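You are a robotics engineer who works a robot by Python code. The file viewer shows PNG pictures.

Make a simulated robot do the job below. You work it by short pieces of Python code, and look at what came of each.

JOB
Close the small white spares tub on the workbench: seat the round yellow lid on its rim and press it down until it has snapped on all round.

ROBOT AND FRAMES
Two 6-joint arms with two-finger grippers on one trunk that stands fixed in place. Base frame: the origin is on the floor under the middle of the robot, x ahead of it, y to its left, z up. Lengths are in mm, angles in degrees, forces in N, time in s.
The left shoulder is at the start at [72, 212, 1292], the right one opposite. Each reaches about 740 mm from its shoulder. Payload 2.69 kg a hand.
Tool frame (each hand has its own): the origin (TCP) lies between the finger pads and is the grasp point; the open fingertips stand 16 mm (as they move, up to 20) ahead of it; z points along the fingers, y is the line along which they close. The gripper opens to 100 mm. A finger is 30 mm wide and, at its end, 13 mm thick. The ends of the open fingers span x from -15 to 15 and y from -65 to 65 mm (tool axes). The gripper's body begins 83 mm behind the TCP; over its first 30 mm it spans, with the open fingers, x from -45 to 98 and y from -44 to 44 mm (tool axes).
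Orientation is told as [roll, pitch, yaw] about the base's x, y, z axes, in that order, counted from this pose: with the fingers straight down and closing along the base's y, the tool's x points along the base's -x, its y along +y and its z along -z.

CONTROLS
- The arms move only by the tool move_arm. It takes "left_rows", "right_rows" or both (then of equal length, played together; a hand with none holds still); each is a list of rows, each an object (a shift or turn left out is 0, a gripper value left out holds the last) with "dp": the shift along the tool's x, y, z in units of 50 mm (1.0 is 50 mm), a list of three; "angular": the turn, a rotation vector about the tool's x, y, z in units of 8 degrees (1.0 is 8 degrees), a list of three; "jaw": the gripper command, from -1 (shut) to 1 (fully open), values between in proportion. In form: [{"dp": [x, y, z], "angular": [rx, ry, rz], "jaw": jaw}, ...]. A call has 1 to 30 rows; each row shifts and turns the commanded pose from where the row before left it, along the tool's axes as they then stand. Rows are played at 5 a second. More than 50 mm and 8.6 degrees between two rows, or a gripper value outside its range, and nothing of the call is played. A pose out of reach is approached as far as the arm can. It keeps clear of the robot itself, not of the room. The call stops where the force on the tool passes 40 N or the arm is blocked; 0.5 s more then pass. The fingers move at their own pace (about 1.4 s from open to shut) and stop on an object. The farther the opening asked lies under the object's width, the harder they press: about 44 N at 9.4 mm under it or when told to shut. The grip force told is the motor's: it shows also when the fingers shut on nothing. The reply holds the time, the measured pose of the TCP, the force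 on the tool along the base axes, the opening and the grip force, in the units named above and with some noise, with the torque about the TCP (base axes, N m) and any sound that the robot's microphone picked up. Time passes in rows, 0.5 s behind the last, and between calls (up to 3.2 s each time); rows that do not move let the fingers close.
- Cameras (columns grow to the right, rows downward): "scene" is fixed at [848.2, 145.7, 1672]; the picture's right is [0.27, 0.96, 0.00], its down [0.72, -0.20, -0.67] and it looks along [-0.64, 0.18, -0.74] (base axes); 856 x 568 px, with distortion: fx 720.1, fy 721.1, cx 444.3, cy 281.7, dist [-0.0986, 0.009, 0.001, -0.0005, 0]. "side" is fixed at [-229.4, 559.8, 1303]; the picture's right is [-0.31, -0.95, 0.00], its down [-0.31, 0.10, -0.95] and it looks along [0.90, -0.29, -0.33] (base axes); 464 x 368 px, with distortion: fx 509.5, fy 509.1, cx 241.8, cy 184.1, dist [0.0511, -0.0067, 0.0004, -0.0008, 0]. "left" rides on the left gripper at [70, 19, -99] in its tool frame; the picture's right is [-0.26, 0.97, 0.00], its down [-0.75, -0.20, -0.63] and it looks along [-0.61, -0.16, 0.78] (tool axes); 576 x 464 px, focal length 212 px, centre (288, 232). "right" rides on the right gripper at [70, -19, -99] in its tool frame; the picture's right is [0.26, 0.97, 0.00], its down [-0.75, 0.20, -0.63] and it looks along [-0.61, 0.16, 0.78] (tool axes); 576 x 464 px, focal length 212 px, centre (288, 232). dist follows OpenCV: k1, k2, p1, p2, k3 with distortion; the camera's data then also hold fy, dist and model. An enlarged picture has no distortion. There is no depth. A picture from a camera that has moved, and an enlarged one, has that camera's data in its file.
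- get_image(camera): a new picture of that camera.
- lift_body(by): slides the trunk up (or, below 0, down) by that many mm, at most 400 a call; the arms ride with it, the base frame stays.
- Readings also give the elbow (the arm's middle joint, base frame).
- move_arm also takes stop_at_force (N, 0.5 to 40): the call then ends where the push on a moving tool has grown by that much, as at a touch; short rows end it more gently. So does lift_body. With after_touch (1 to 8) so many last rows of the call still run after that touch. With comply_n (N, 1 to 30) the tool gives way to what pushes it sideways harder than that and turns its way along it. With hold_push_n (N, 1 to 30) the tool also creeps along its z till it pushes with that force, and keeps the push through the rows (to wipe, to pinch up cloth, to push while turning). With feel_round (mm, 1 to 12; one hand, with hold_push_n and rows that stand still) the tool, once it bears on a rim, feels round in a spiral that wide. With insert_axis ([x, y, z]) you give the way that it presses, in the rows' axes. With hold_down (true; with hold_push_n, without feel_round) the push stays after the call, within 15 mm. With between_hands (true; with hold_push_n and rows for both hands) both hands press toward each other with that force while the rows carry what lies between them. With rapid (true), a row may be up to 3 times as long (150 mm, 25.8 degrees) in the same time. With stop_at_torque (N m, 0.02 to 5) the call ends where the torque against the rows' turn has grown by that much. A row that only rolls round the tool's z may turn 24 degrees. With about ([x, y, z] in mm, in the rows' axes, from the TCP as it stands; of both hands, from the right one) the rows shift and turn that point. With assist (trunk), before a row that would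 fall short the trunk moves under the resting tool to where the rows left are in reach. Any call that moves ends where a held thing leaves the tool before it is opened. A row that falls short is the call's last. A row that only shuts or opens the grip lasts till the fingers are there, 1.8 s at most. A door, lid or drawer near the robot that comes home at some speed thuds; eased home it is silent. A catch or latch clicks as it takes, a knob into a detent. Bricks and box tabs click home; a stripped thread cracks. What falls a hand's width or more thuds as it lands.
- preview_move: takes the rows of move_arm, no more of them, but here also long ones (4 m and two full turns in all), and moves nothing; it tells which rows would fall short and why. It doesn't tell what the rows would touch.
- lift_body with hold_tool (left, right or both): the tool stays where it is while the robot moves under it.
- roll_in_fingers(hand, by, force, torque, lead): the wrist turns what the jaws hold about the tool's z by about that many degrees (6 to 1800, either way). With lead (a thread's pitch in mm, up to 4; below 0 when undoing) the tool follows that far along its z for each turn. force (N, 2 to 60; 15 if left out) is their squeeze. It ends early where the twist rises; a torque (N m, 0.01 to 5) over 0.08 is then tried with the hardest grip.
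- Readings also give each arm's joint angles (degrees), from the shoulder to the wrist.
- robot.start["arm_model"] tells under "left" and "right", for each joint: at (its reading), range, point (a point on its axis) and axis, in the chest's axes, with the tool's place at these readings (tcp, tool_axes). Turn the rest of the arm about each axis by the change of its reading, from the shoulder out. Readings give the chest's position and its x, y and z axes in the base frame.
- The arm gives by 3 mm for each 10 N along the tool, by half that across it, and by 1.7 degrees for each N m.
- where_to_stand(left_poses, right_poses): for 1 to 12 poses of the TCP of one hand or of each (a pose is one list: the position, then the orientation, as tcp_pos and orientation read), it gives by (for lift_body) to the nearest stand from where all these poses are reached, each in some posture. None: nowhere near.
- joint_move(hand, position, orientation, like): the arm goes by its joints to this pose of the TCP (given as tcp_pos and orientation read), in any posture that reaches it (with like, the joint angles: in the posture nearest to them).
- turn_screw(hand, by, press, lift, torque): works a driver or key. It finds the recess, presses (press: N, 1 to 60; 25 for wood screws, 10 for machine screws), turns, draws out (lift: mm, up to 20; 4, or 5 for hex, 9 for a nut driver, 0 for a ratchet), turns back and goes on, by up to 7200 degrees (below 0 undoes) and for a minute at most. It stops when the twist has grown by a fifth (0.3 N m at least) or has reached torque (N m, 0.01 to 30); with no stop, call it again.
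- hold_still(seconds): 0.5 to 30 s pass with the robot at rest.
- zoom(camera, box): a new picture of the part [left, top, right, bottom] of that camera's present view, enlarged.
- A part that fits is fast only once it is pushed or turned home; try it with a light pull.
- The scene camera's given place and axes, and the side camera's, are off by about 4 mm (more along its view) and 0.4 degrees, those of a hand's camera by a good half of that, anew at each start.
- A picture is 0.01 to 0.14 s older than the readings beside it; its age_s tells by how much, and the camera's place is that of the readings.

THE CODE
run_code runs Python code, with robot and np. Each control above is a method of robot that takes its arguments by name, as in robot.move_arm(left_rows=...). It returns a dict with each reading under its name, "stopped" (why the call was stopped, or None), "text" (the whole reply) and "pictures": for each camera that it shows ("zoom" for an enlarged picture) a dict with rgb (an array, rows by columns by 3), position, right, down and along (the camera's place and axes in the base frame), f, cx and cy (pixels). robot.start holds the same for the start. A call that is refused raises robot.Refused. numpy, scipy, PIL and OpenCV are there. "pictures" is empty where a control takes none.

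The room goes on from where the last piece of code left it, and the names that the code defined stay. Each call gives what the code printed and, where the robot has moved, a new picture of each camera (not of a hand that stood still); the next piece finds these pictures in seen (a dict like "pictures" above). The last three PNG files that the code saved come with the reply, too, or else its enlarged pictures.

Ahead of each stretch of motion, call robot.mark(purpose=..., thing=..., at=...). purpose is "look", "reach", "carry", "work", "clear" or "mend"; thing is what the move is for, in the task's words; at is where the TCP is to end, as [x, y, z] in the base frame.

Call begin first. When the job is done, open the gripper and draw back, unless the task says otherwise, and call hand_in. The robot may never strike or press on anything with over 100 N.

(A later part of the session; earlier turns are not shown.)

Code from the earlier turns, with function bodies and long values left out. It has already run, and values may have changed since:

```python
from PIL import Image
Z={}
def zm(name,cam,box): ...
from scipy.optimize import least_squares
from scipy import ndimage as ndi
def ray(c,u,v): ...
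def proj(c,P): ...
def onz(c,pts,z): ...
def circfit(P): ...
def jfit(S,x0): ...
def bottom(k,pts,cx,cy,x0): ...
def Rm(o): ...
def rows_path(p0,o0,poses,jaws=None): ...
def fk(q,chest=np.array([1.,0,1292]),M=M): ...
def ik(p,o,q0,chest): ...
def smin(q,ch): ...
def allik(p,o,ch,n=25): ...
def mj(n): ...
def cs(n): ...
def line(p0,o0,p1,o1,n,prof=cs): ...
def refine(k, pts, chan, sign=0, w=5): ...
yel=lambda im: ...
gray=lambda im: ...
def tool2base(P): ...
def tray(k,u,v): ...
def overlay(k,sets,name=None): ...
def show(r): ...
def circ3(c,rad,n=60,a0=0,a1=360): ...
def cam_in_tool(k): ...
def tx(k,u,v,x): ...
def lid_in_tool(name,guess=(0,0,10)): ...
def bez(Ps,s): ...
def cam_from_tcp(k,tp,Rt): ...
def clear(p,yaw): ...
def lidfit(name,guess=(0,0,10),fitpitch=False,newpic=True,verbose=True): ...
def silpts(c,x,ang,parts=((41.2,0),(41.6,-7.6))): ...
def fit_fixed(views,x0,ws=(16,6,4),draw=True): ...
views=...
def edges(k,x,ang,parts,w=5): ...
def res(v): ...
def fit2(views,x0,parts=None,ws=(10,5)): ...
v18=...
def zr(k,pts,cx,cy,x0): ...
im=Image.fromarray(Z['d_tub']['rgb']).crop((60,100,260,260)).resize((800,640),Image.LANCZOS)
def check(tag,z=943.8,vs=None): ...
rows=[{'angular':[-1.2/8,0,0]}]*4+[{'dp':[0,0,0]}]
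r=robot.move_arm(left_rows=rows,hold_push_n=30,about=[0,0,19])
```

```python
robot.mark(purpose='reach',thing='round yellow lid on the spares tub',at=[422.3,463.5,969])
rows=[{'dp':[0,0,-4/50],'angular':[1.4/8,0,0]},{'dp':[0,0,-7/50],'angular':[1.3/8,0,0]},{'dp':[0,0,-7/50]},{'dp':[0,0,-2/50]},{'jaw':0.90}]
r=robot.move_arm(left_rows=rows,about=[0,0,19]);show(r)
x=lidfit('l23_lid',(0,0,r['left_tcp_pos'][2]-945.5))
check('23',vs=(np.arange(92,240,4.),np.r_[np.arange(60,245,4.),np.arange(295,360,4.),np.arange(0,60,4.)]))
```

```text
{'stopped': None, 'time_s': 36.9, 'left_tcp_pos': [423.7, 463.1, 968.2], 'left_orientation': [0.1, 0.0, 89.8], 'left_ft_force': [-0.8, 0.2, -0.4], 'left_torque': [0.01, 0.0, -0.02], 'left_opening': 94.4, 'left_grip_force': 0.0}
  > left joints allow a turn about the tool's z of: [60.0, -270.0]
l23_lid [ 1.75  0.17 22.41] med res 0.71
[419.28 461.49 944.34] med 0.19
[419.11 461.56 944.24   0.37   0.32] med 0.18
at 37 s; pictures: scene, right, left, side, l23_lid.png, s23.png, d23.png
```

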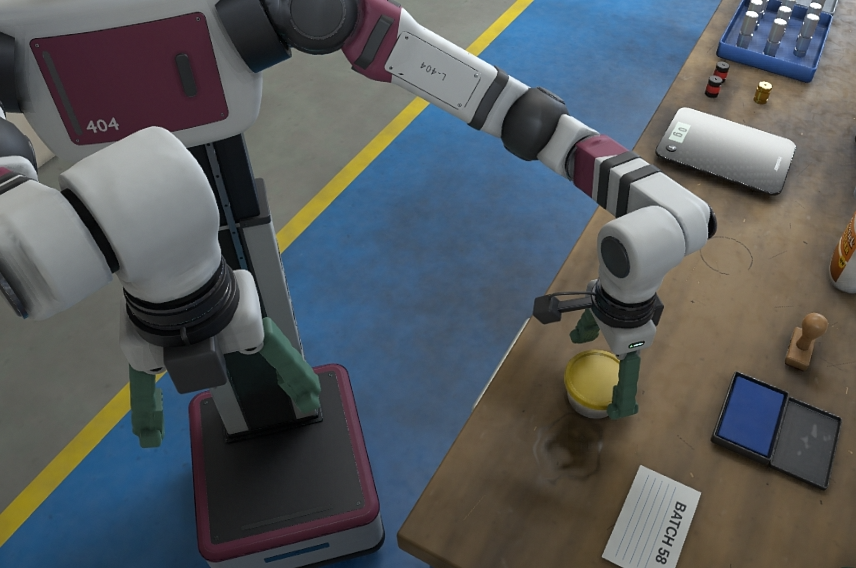

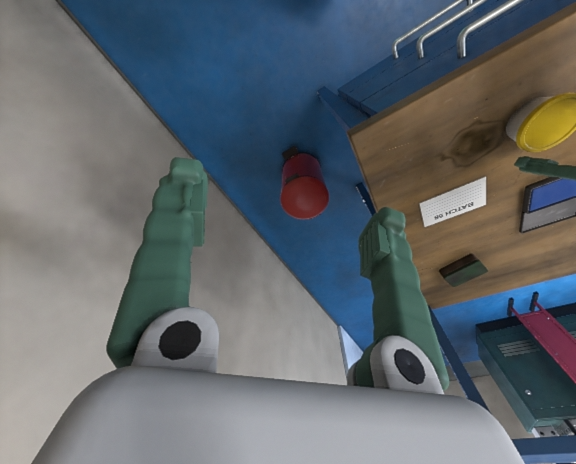

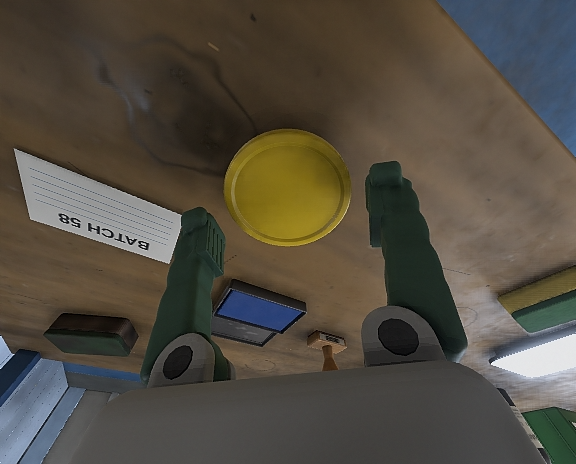

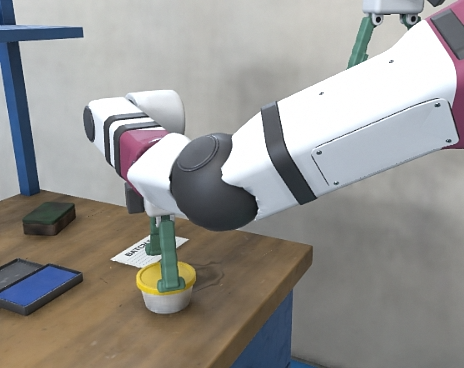

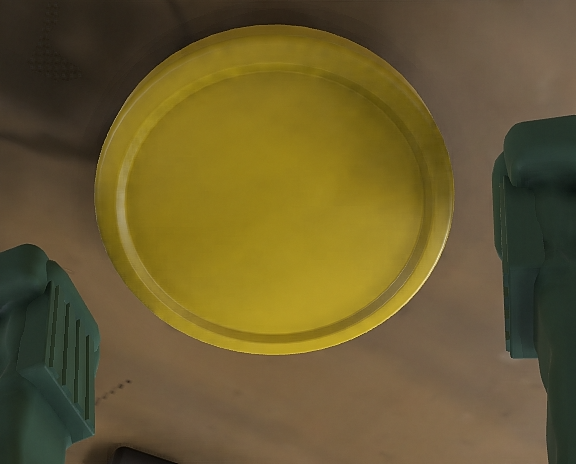

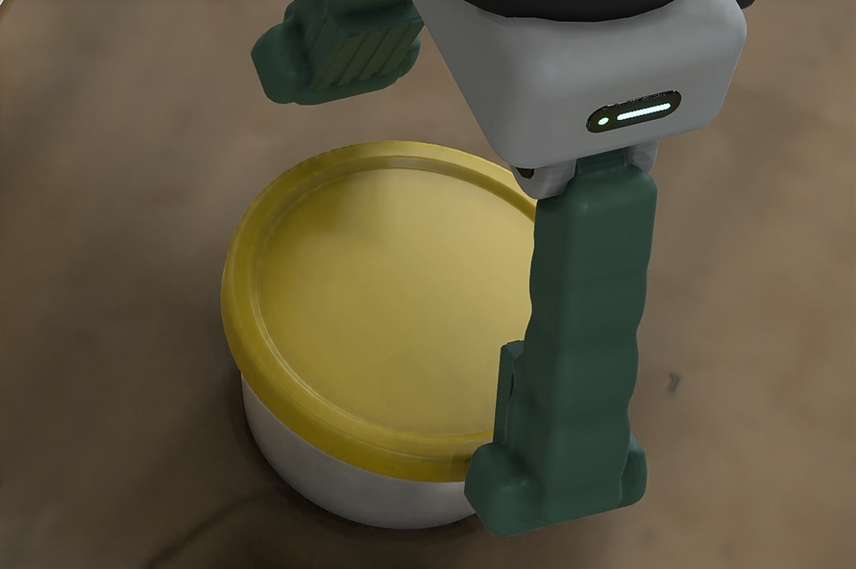

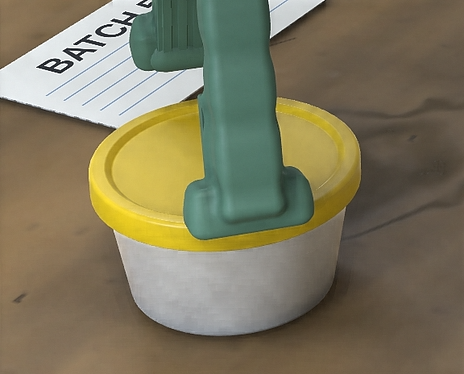

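```python
robot.mark(purpose='work',thing='round yellow lid (light pull to try that it is fast)',at=[423.6,461.8,957])
rows=[{'dp':[0.7/50,0,5/50]},{'dp':[0.7/50,0,7/50]},{'dp':[0,0,3.4/50]},{'jaw':0.69},{'dp':[0,0,-2/50]},{'dp':[0,0,-2/50]}]
r=robot.move_arm(left_rows=rows);show(r)
x=lidfit('l24_lid',(0,0,7))
check('24',z=948,vs=(views['s15'],views['d15']))
def foot(k):
    g=ndi.gaussian_filter(Z[k]['rgb'][...,2].astype(float),1.0);col=g[300:365,215:240].mean(1);return 300+np.argmin(np.gradient(col))
print('tub foot row in side zoom',foot('d23'),foot('d24'))
```

```text
{'stopped': None, 'time_s': 38.9, 'left_tcp_pos': [425.0, 463.6, 955.3], 'left_orientation': [0.1, 0.0, 89.8], 'left_ft_force': [0.2, 1.0, -0.4], 'left_torque': [-0.03, 0.02, 0.03], 'left_opening': 86.2, 'left_grip_force': 5.0}
  > left joints allow a turn about the tool's z of: [60.0, -270.0]
l24_lid [0.32 0.07 8.18] med res 0.71
[419.58 461.68 947.13] med 0.19
[419.5  461.72 947.16   0.6   -0.15] med 0.14
tub foot row in side zoom 335 326
at 39 s; pictures: scene, left, side, l24_lid.png, s24.png, d24.png
```

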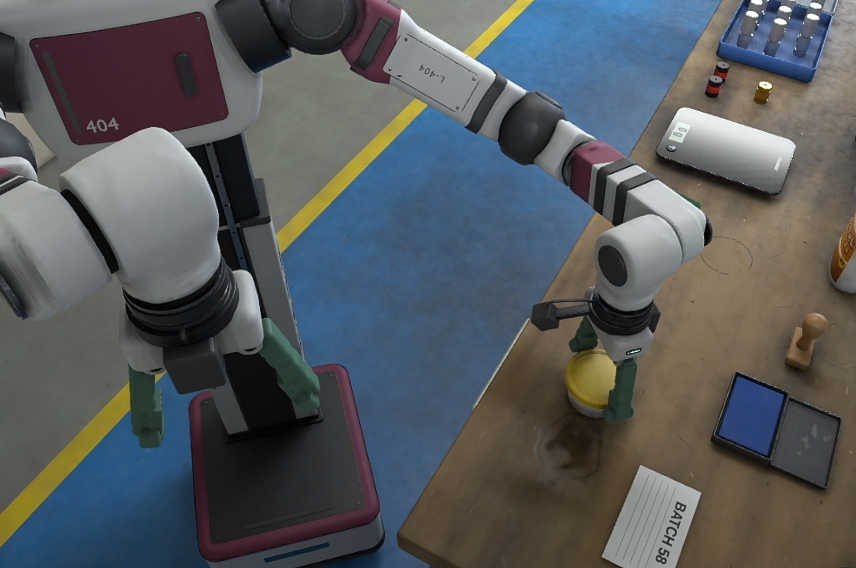

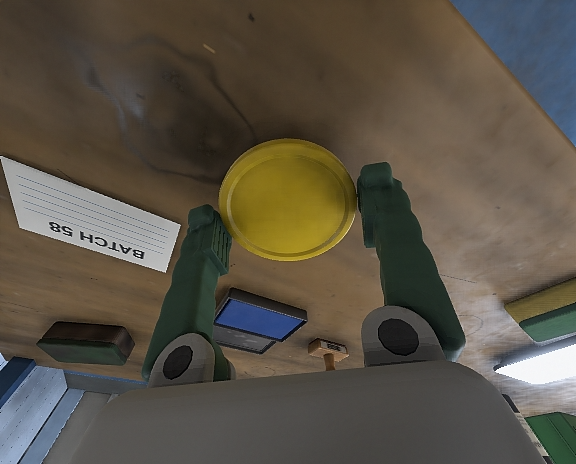

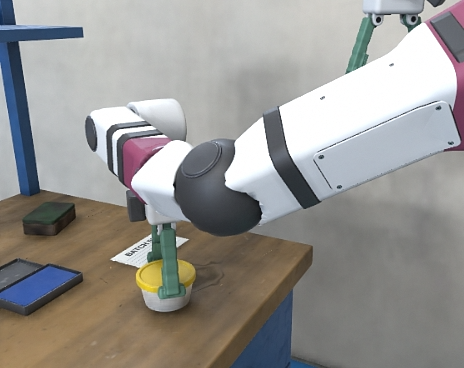

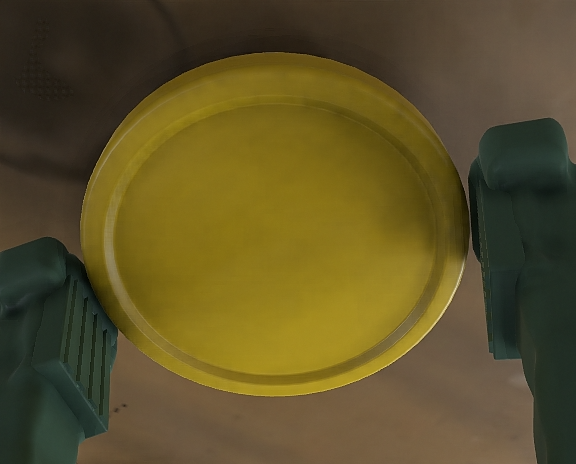

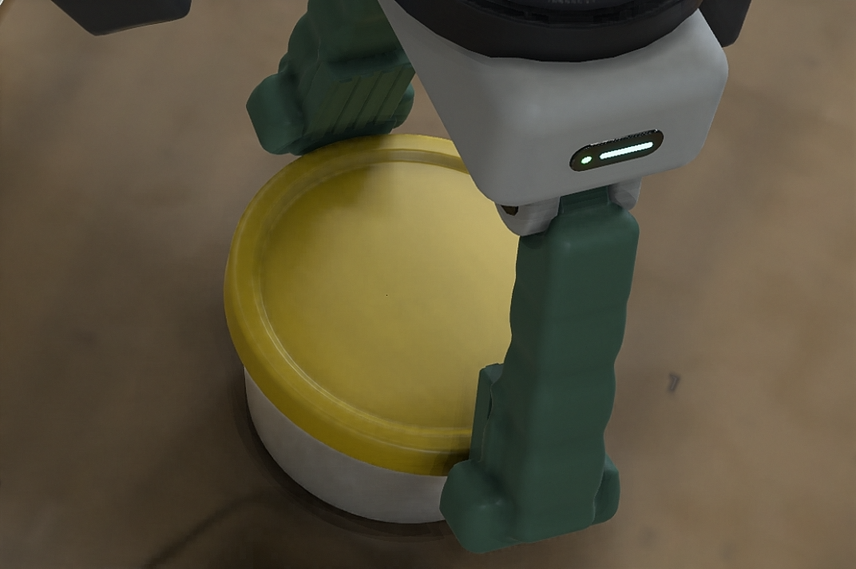

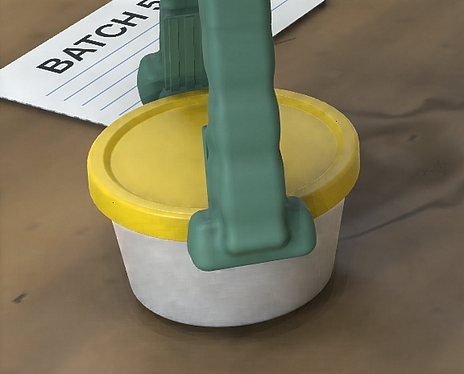

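```python
robot.mark(purpose='work',thing='round yellow lid on the spares tub',at=[424,462.8,965])
rows=[{'dp':[0,0,1.8/50]},{'dp':[0,0,1.6/50]},{'jaw':0.90},
      {'dp':[0,0,-8/50],'angular':[0,0,-0.5]},{'dp':[0,0,-9/50],'angular':[0,0,-1.0]},
      {'angular':[0,0,-2.2]},{'angular':[0,0,-2.9],'jaw':0.28},{'angular':[0,0,-2.9]},{'angular':[0,0,-1.75]}]
print(robot.preview_move(left_rows=rows)['text'])
r=robot.move_arm(left_rows=rows);show(r)
x=lidfit('l25_lid',(0,0,r['left_tcp_pos'][2]-945.5))
print(x)
```

```text
every row is in reach
{'stopped': None, 'time_s': 41.5, 'left_tcp_pos': [424.7, 464.2, 969.9], 'left_orientation': [-0.3, -0.3, -179.8], 'left_ft_force': [-0.4, -1.2, 0.1], 'left_torque': [0.0, 0.01, 0.02], 'left_opening': 63.6, 'left_grip_force': 0.3}
  > left joints allow a turn about the tool's z of: [160.0, -180.0]
l25_lid [-0.58  0.86 24.05] med res 0.66
[-0.58107365  0.8583057  24.04895615]
at 42 s; pictures: scene, left, side, l25_lid.png
```

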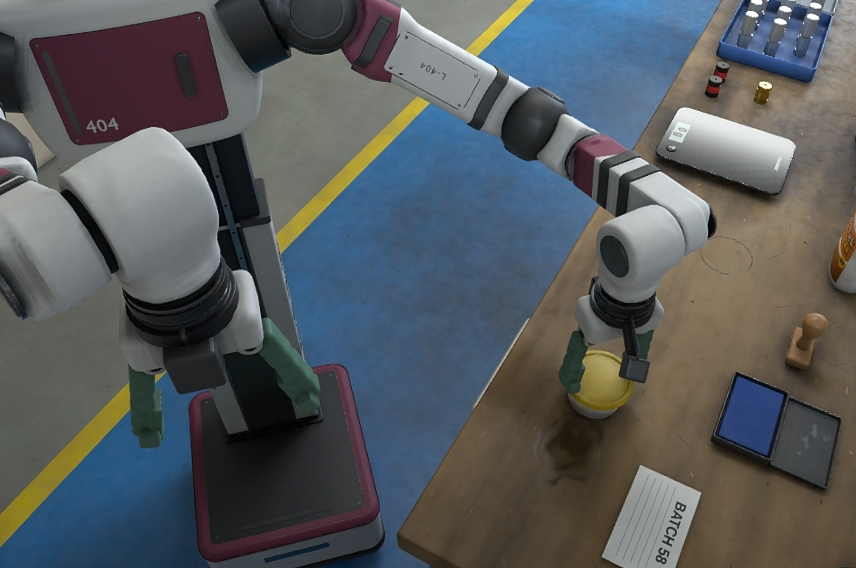

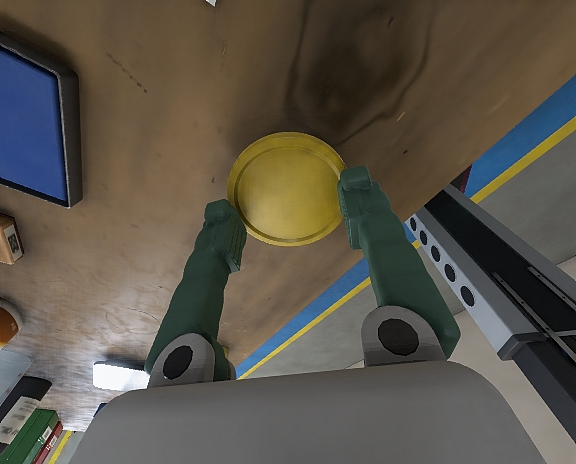

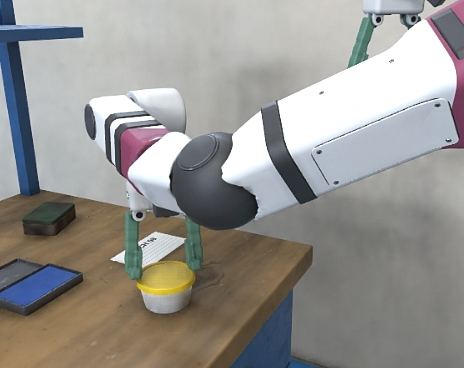

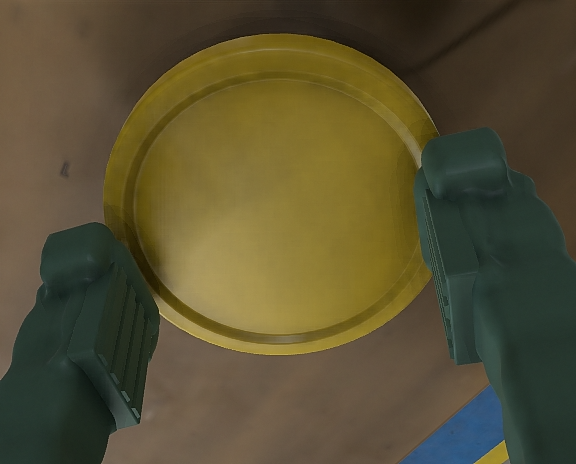

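```python
robot.mark(purpose='work',thing='round yellow lid on the spares tub',at=[424,463.4,964.7])
rows=[{'dp':[-0.5/50,0.7/50,3/50]}]+[{'dp':[0,0,0]}]*7
r=robot.move_arm(left_rows=rows,hold_push_n=30);show(r);print(r.get('left_mean force'))
check('26',vs=(np.r_[np.arange(20,135,4.),np.arange(245,295,4.)],np.r_[np.arange(0,170,4.),np.arange(250,300,4.)]))
```

```text
{'stopped': None, 'time_s': 43.3, 'left_tcp_pos': [423.4, 461.9, 964.4], 'left_orientation': [-0.3, 0.6, 179.7], 'left_ft_force': [1.4, 4.7, 29.4], 'left_torque': [-0.09, -0.01, 0.01], 'left_opening': 63.6, 'left_grip_force': 0.6}
  > left joints allow a turn about the tool's z of: [150.0, -180.0]
[1.66, 4.09, 25.09]
[419.3  461.13 944.03] med 0.12
[419.2  461.21 943.91   0.29   0.24] med 0.15
at 43 s; pictures: scene, right, left, side, s26.png, d26.png
```

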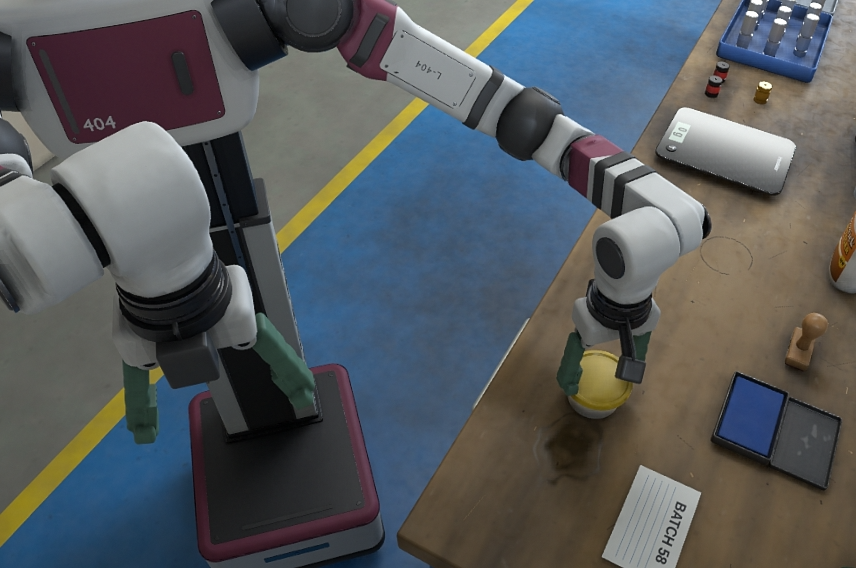

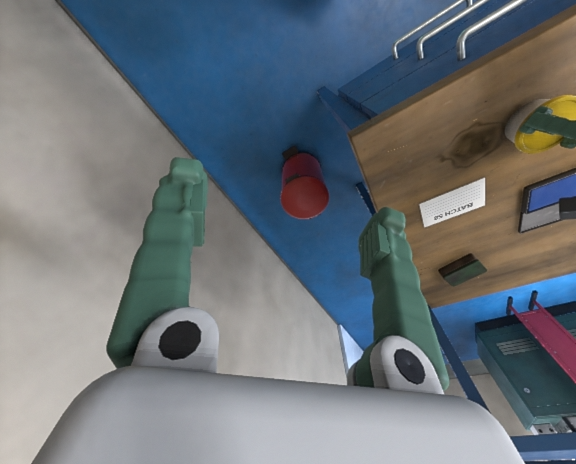

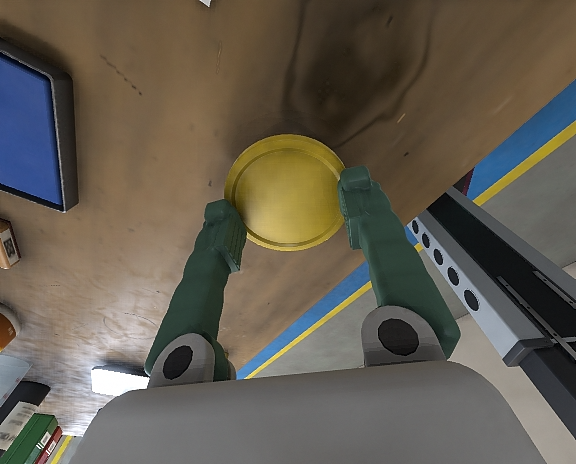

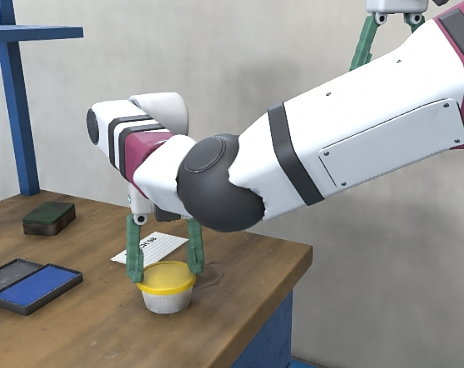

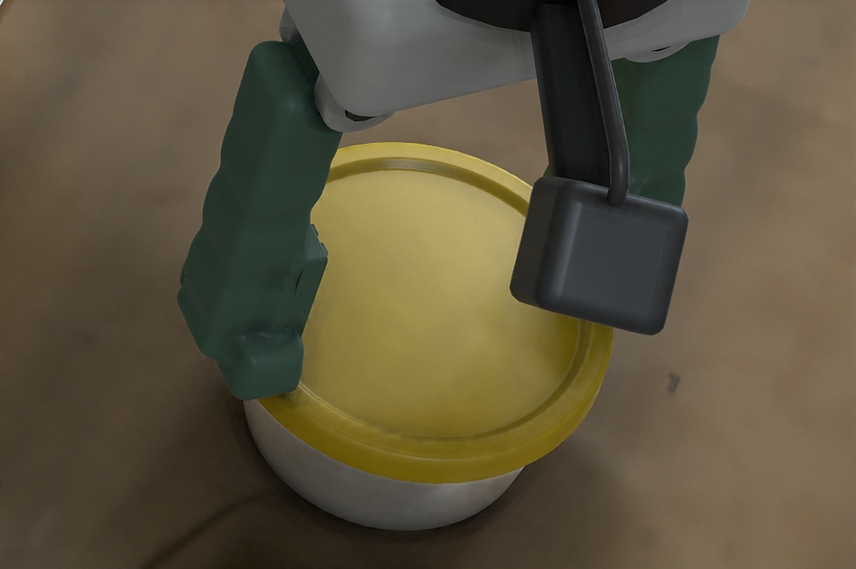

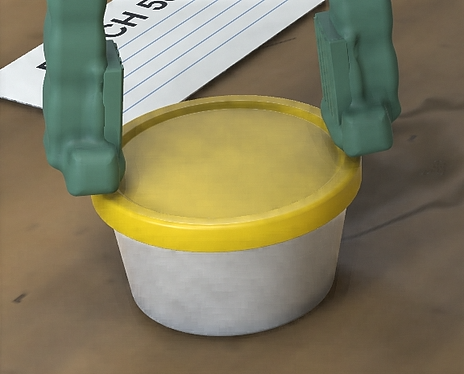

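```python
P0=np.array([424.2,463.5,950.]);O=[0,0,180]
E=[385,440,1065]
poses=[(bez([P0,[424.2,463.5,1010],[415,458,1050],E],s),O) for s in cs(8)]
rows=rows_path(P0,O,poses,[None,None,None,1,1,1,1,1])
print(robot.preview_move(left_rows=rows)['text'])
robot.mark(purpose='clear',thing='spares tub',at=E)
r=robot.move_arm(left_rows=rows);show(r)
check('27',vs=(np.arange(0,360,4.),np.arange(0,360,4.)))
zm('r27','right',[495,85,576,160])
```

```text
every row is in reach
{'stopped': None, 'time_s': 45.3, 'left_tcp_pos': [383.3, 437.5, 1064.9], 'left_orientation': [-0.2, 0.0, 180.0], 'left_ft_force': [0.3, 0.5, 0.4], 'left_torque': [0.03, -0.01, 0.01], 'left_opening': 99.5, 'left_grip_force': 0.1}
  > left joints allow a turn about the tool's z of: [170.0, -170.0]
[419.36 460.94 944.25] med 0.11
[419.38 460.95 944.27  -0.22   0.09] med 0.11
at 45 s; pictures: scene, right, left, side, s27.png, d27.png, r27.png
```

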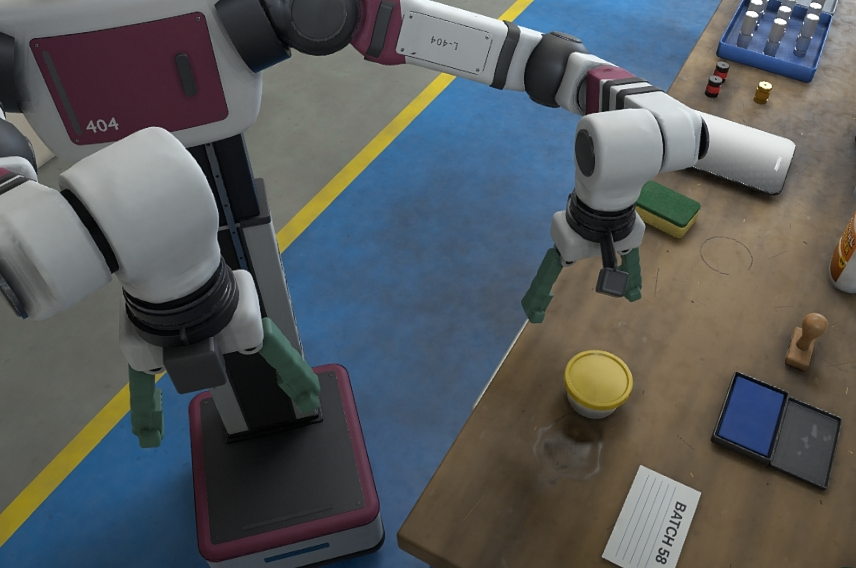

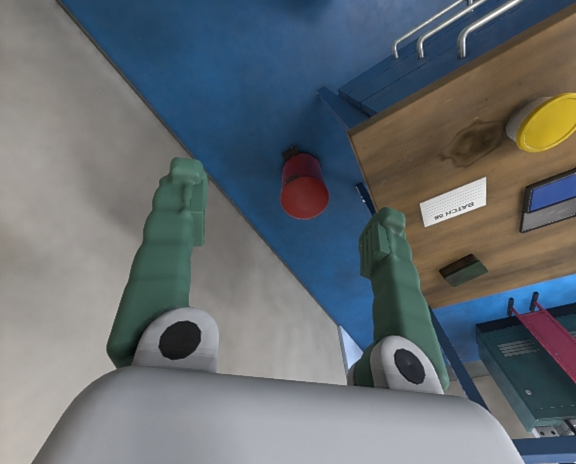

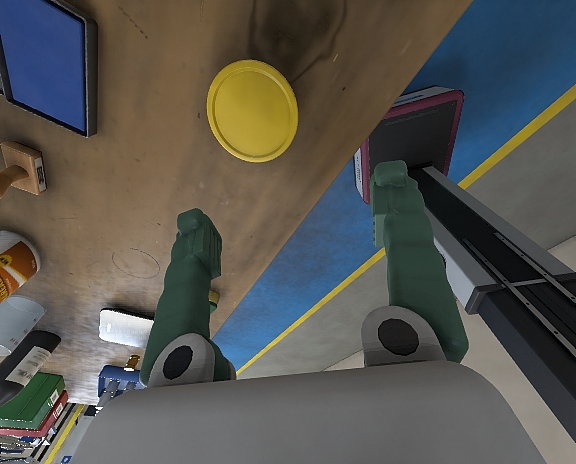

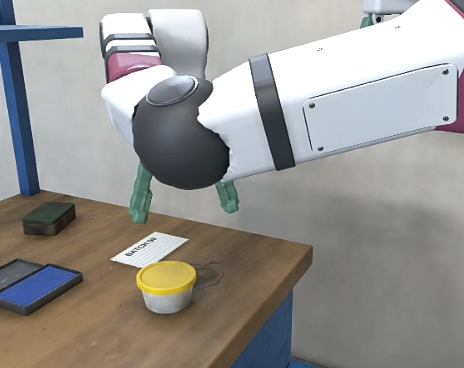

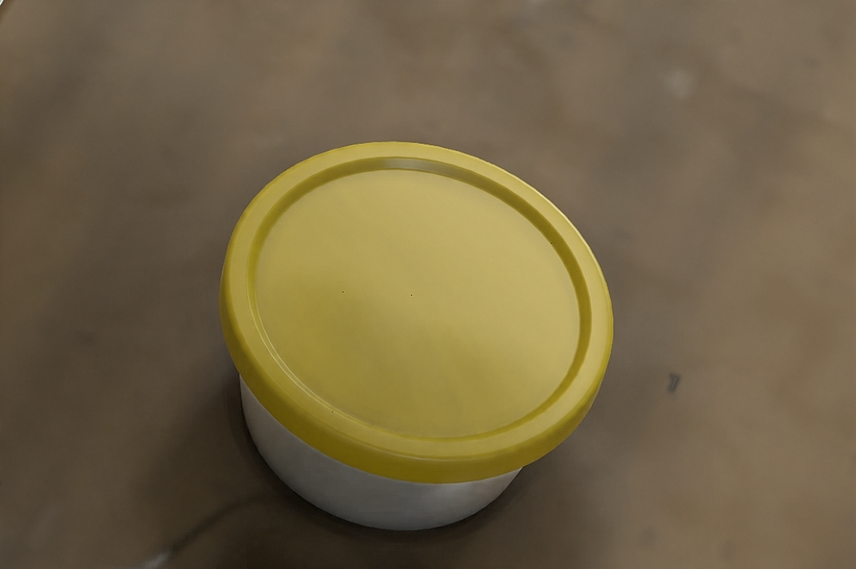

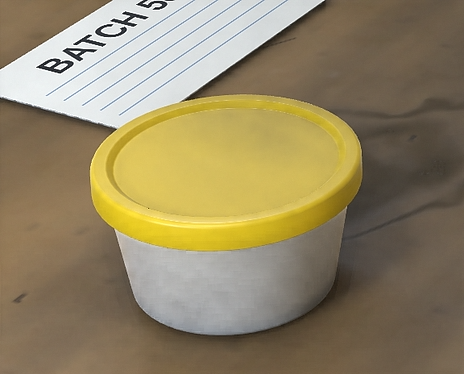

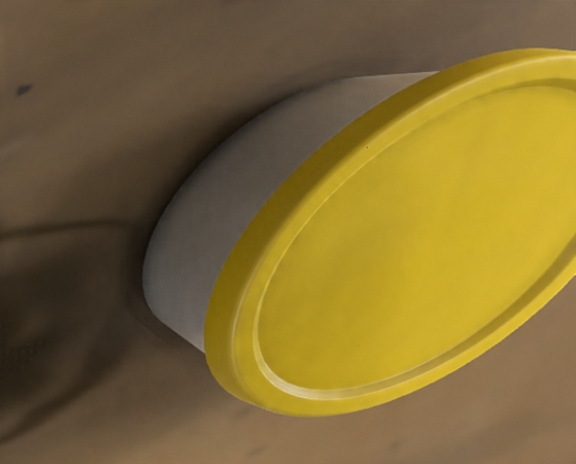

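Request:
hand_in()

```text
Handed in.
```

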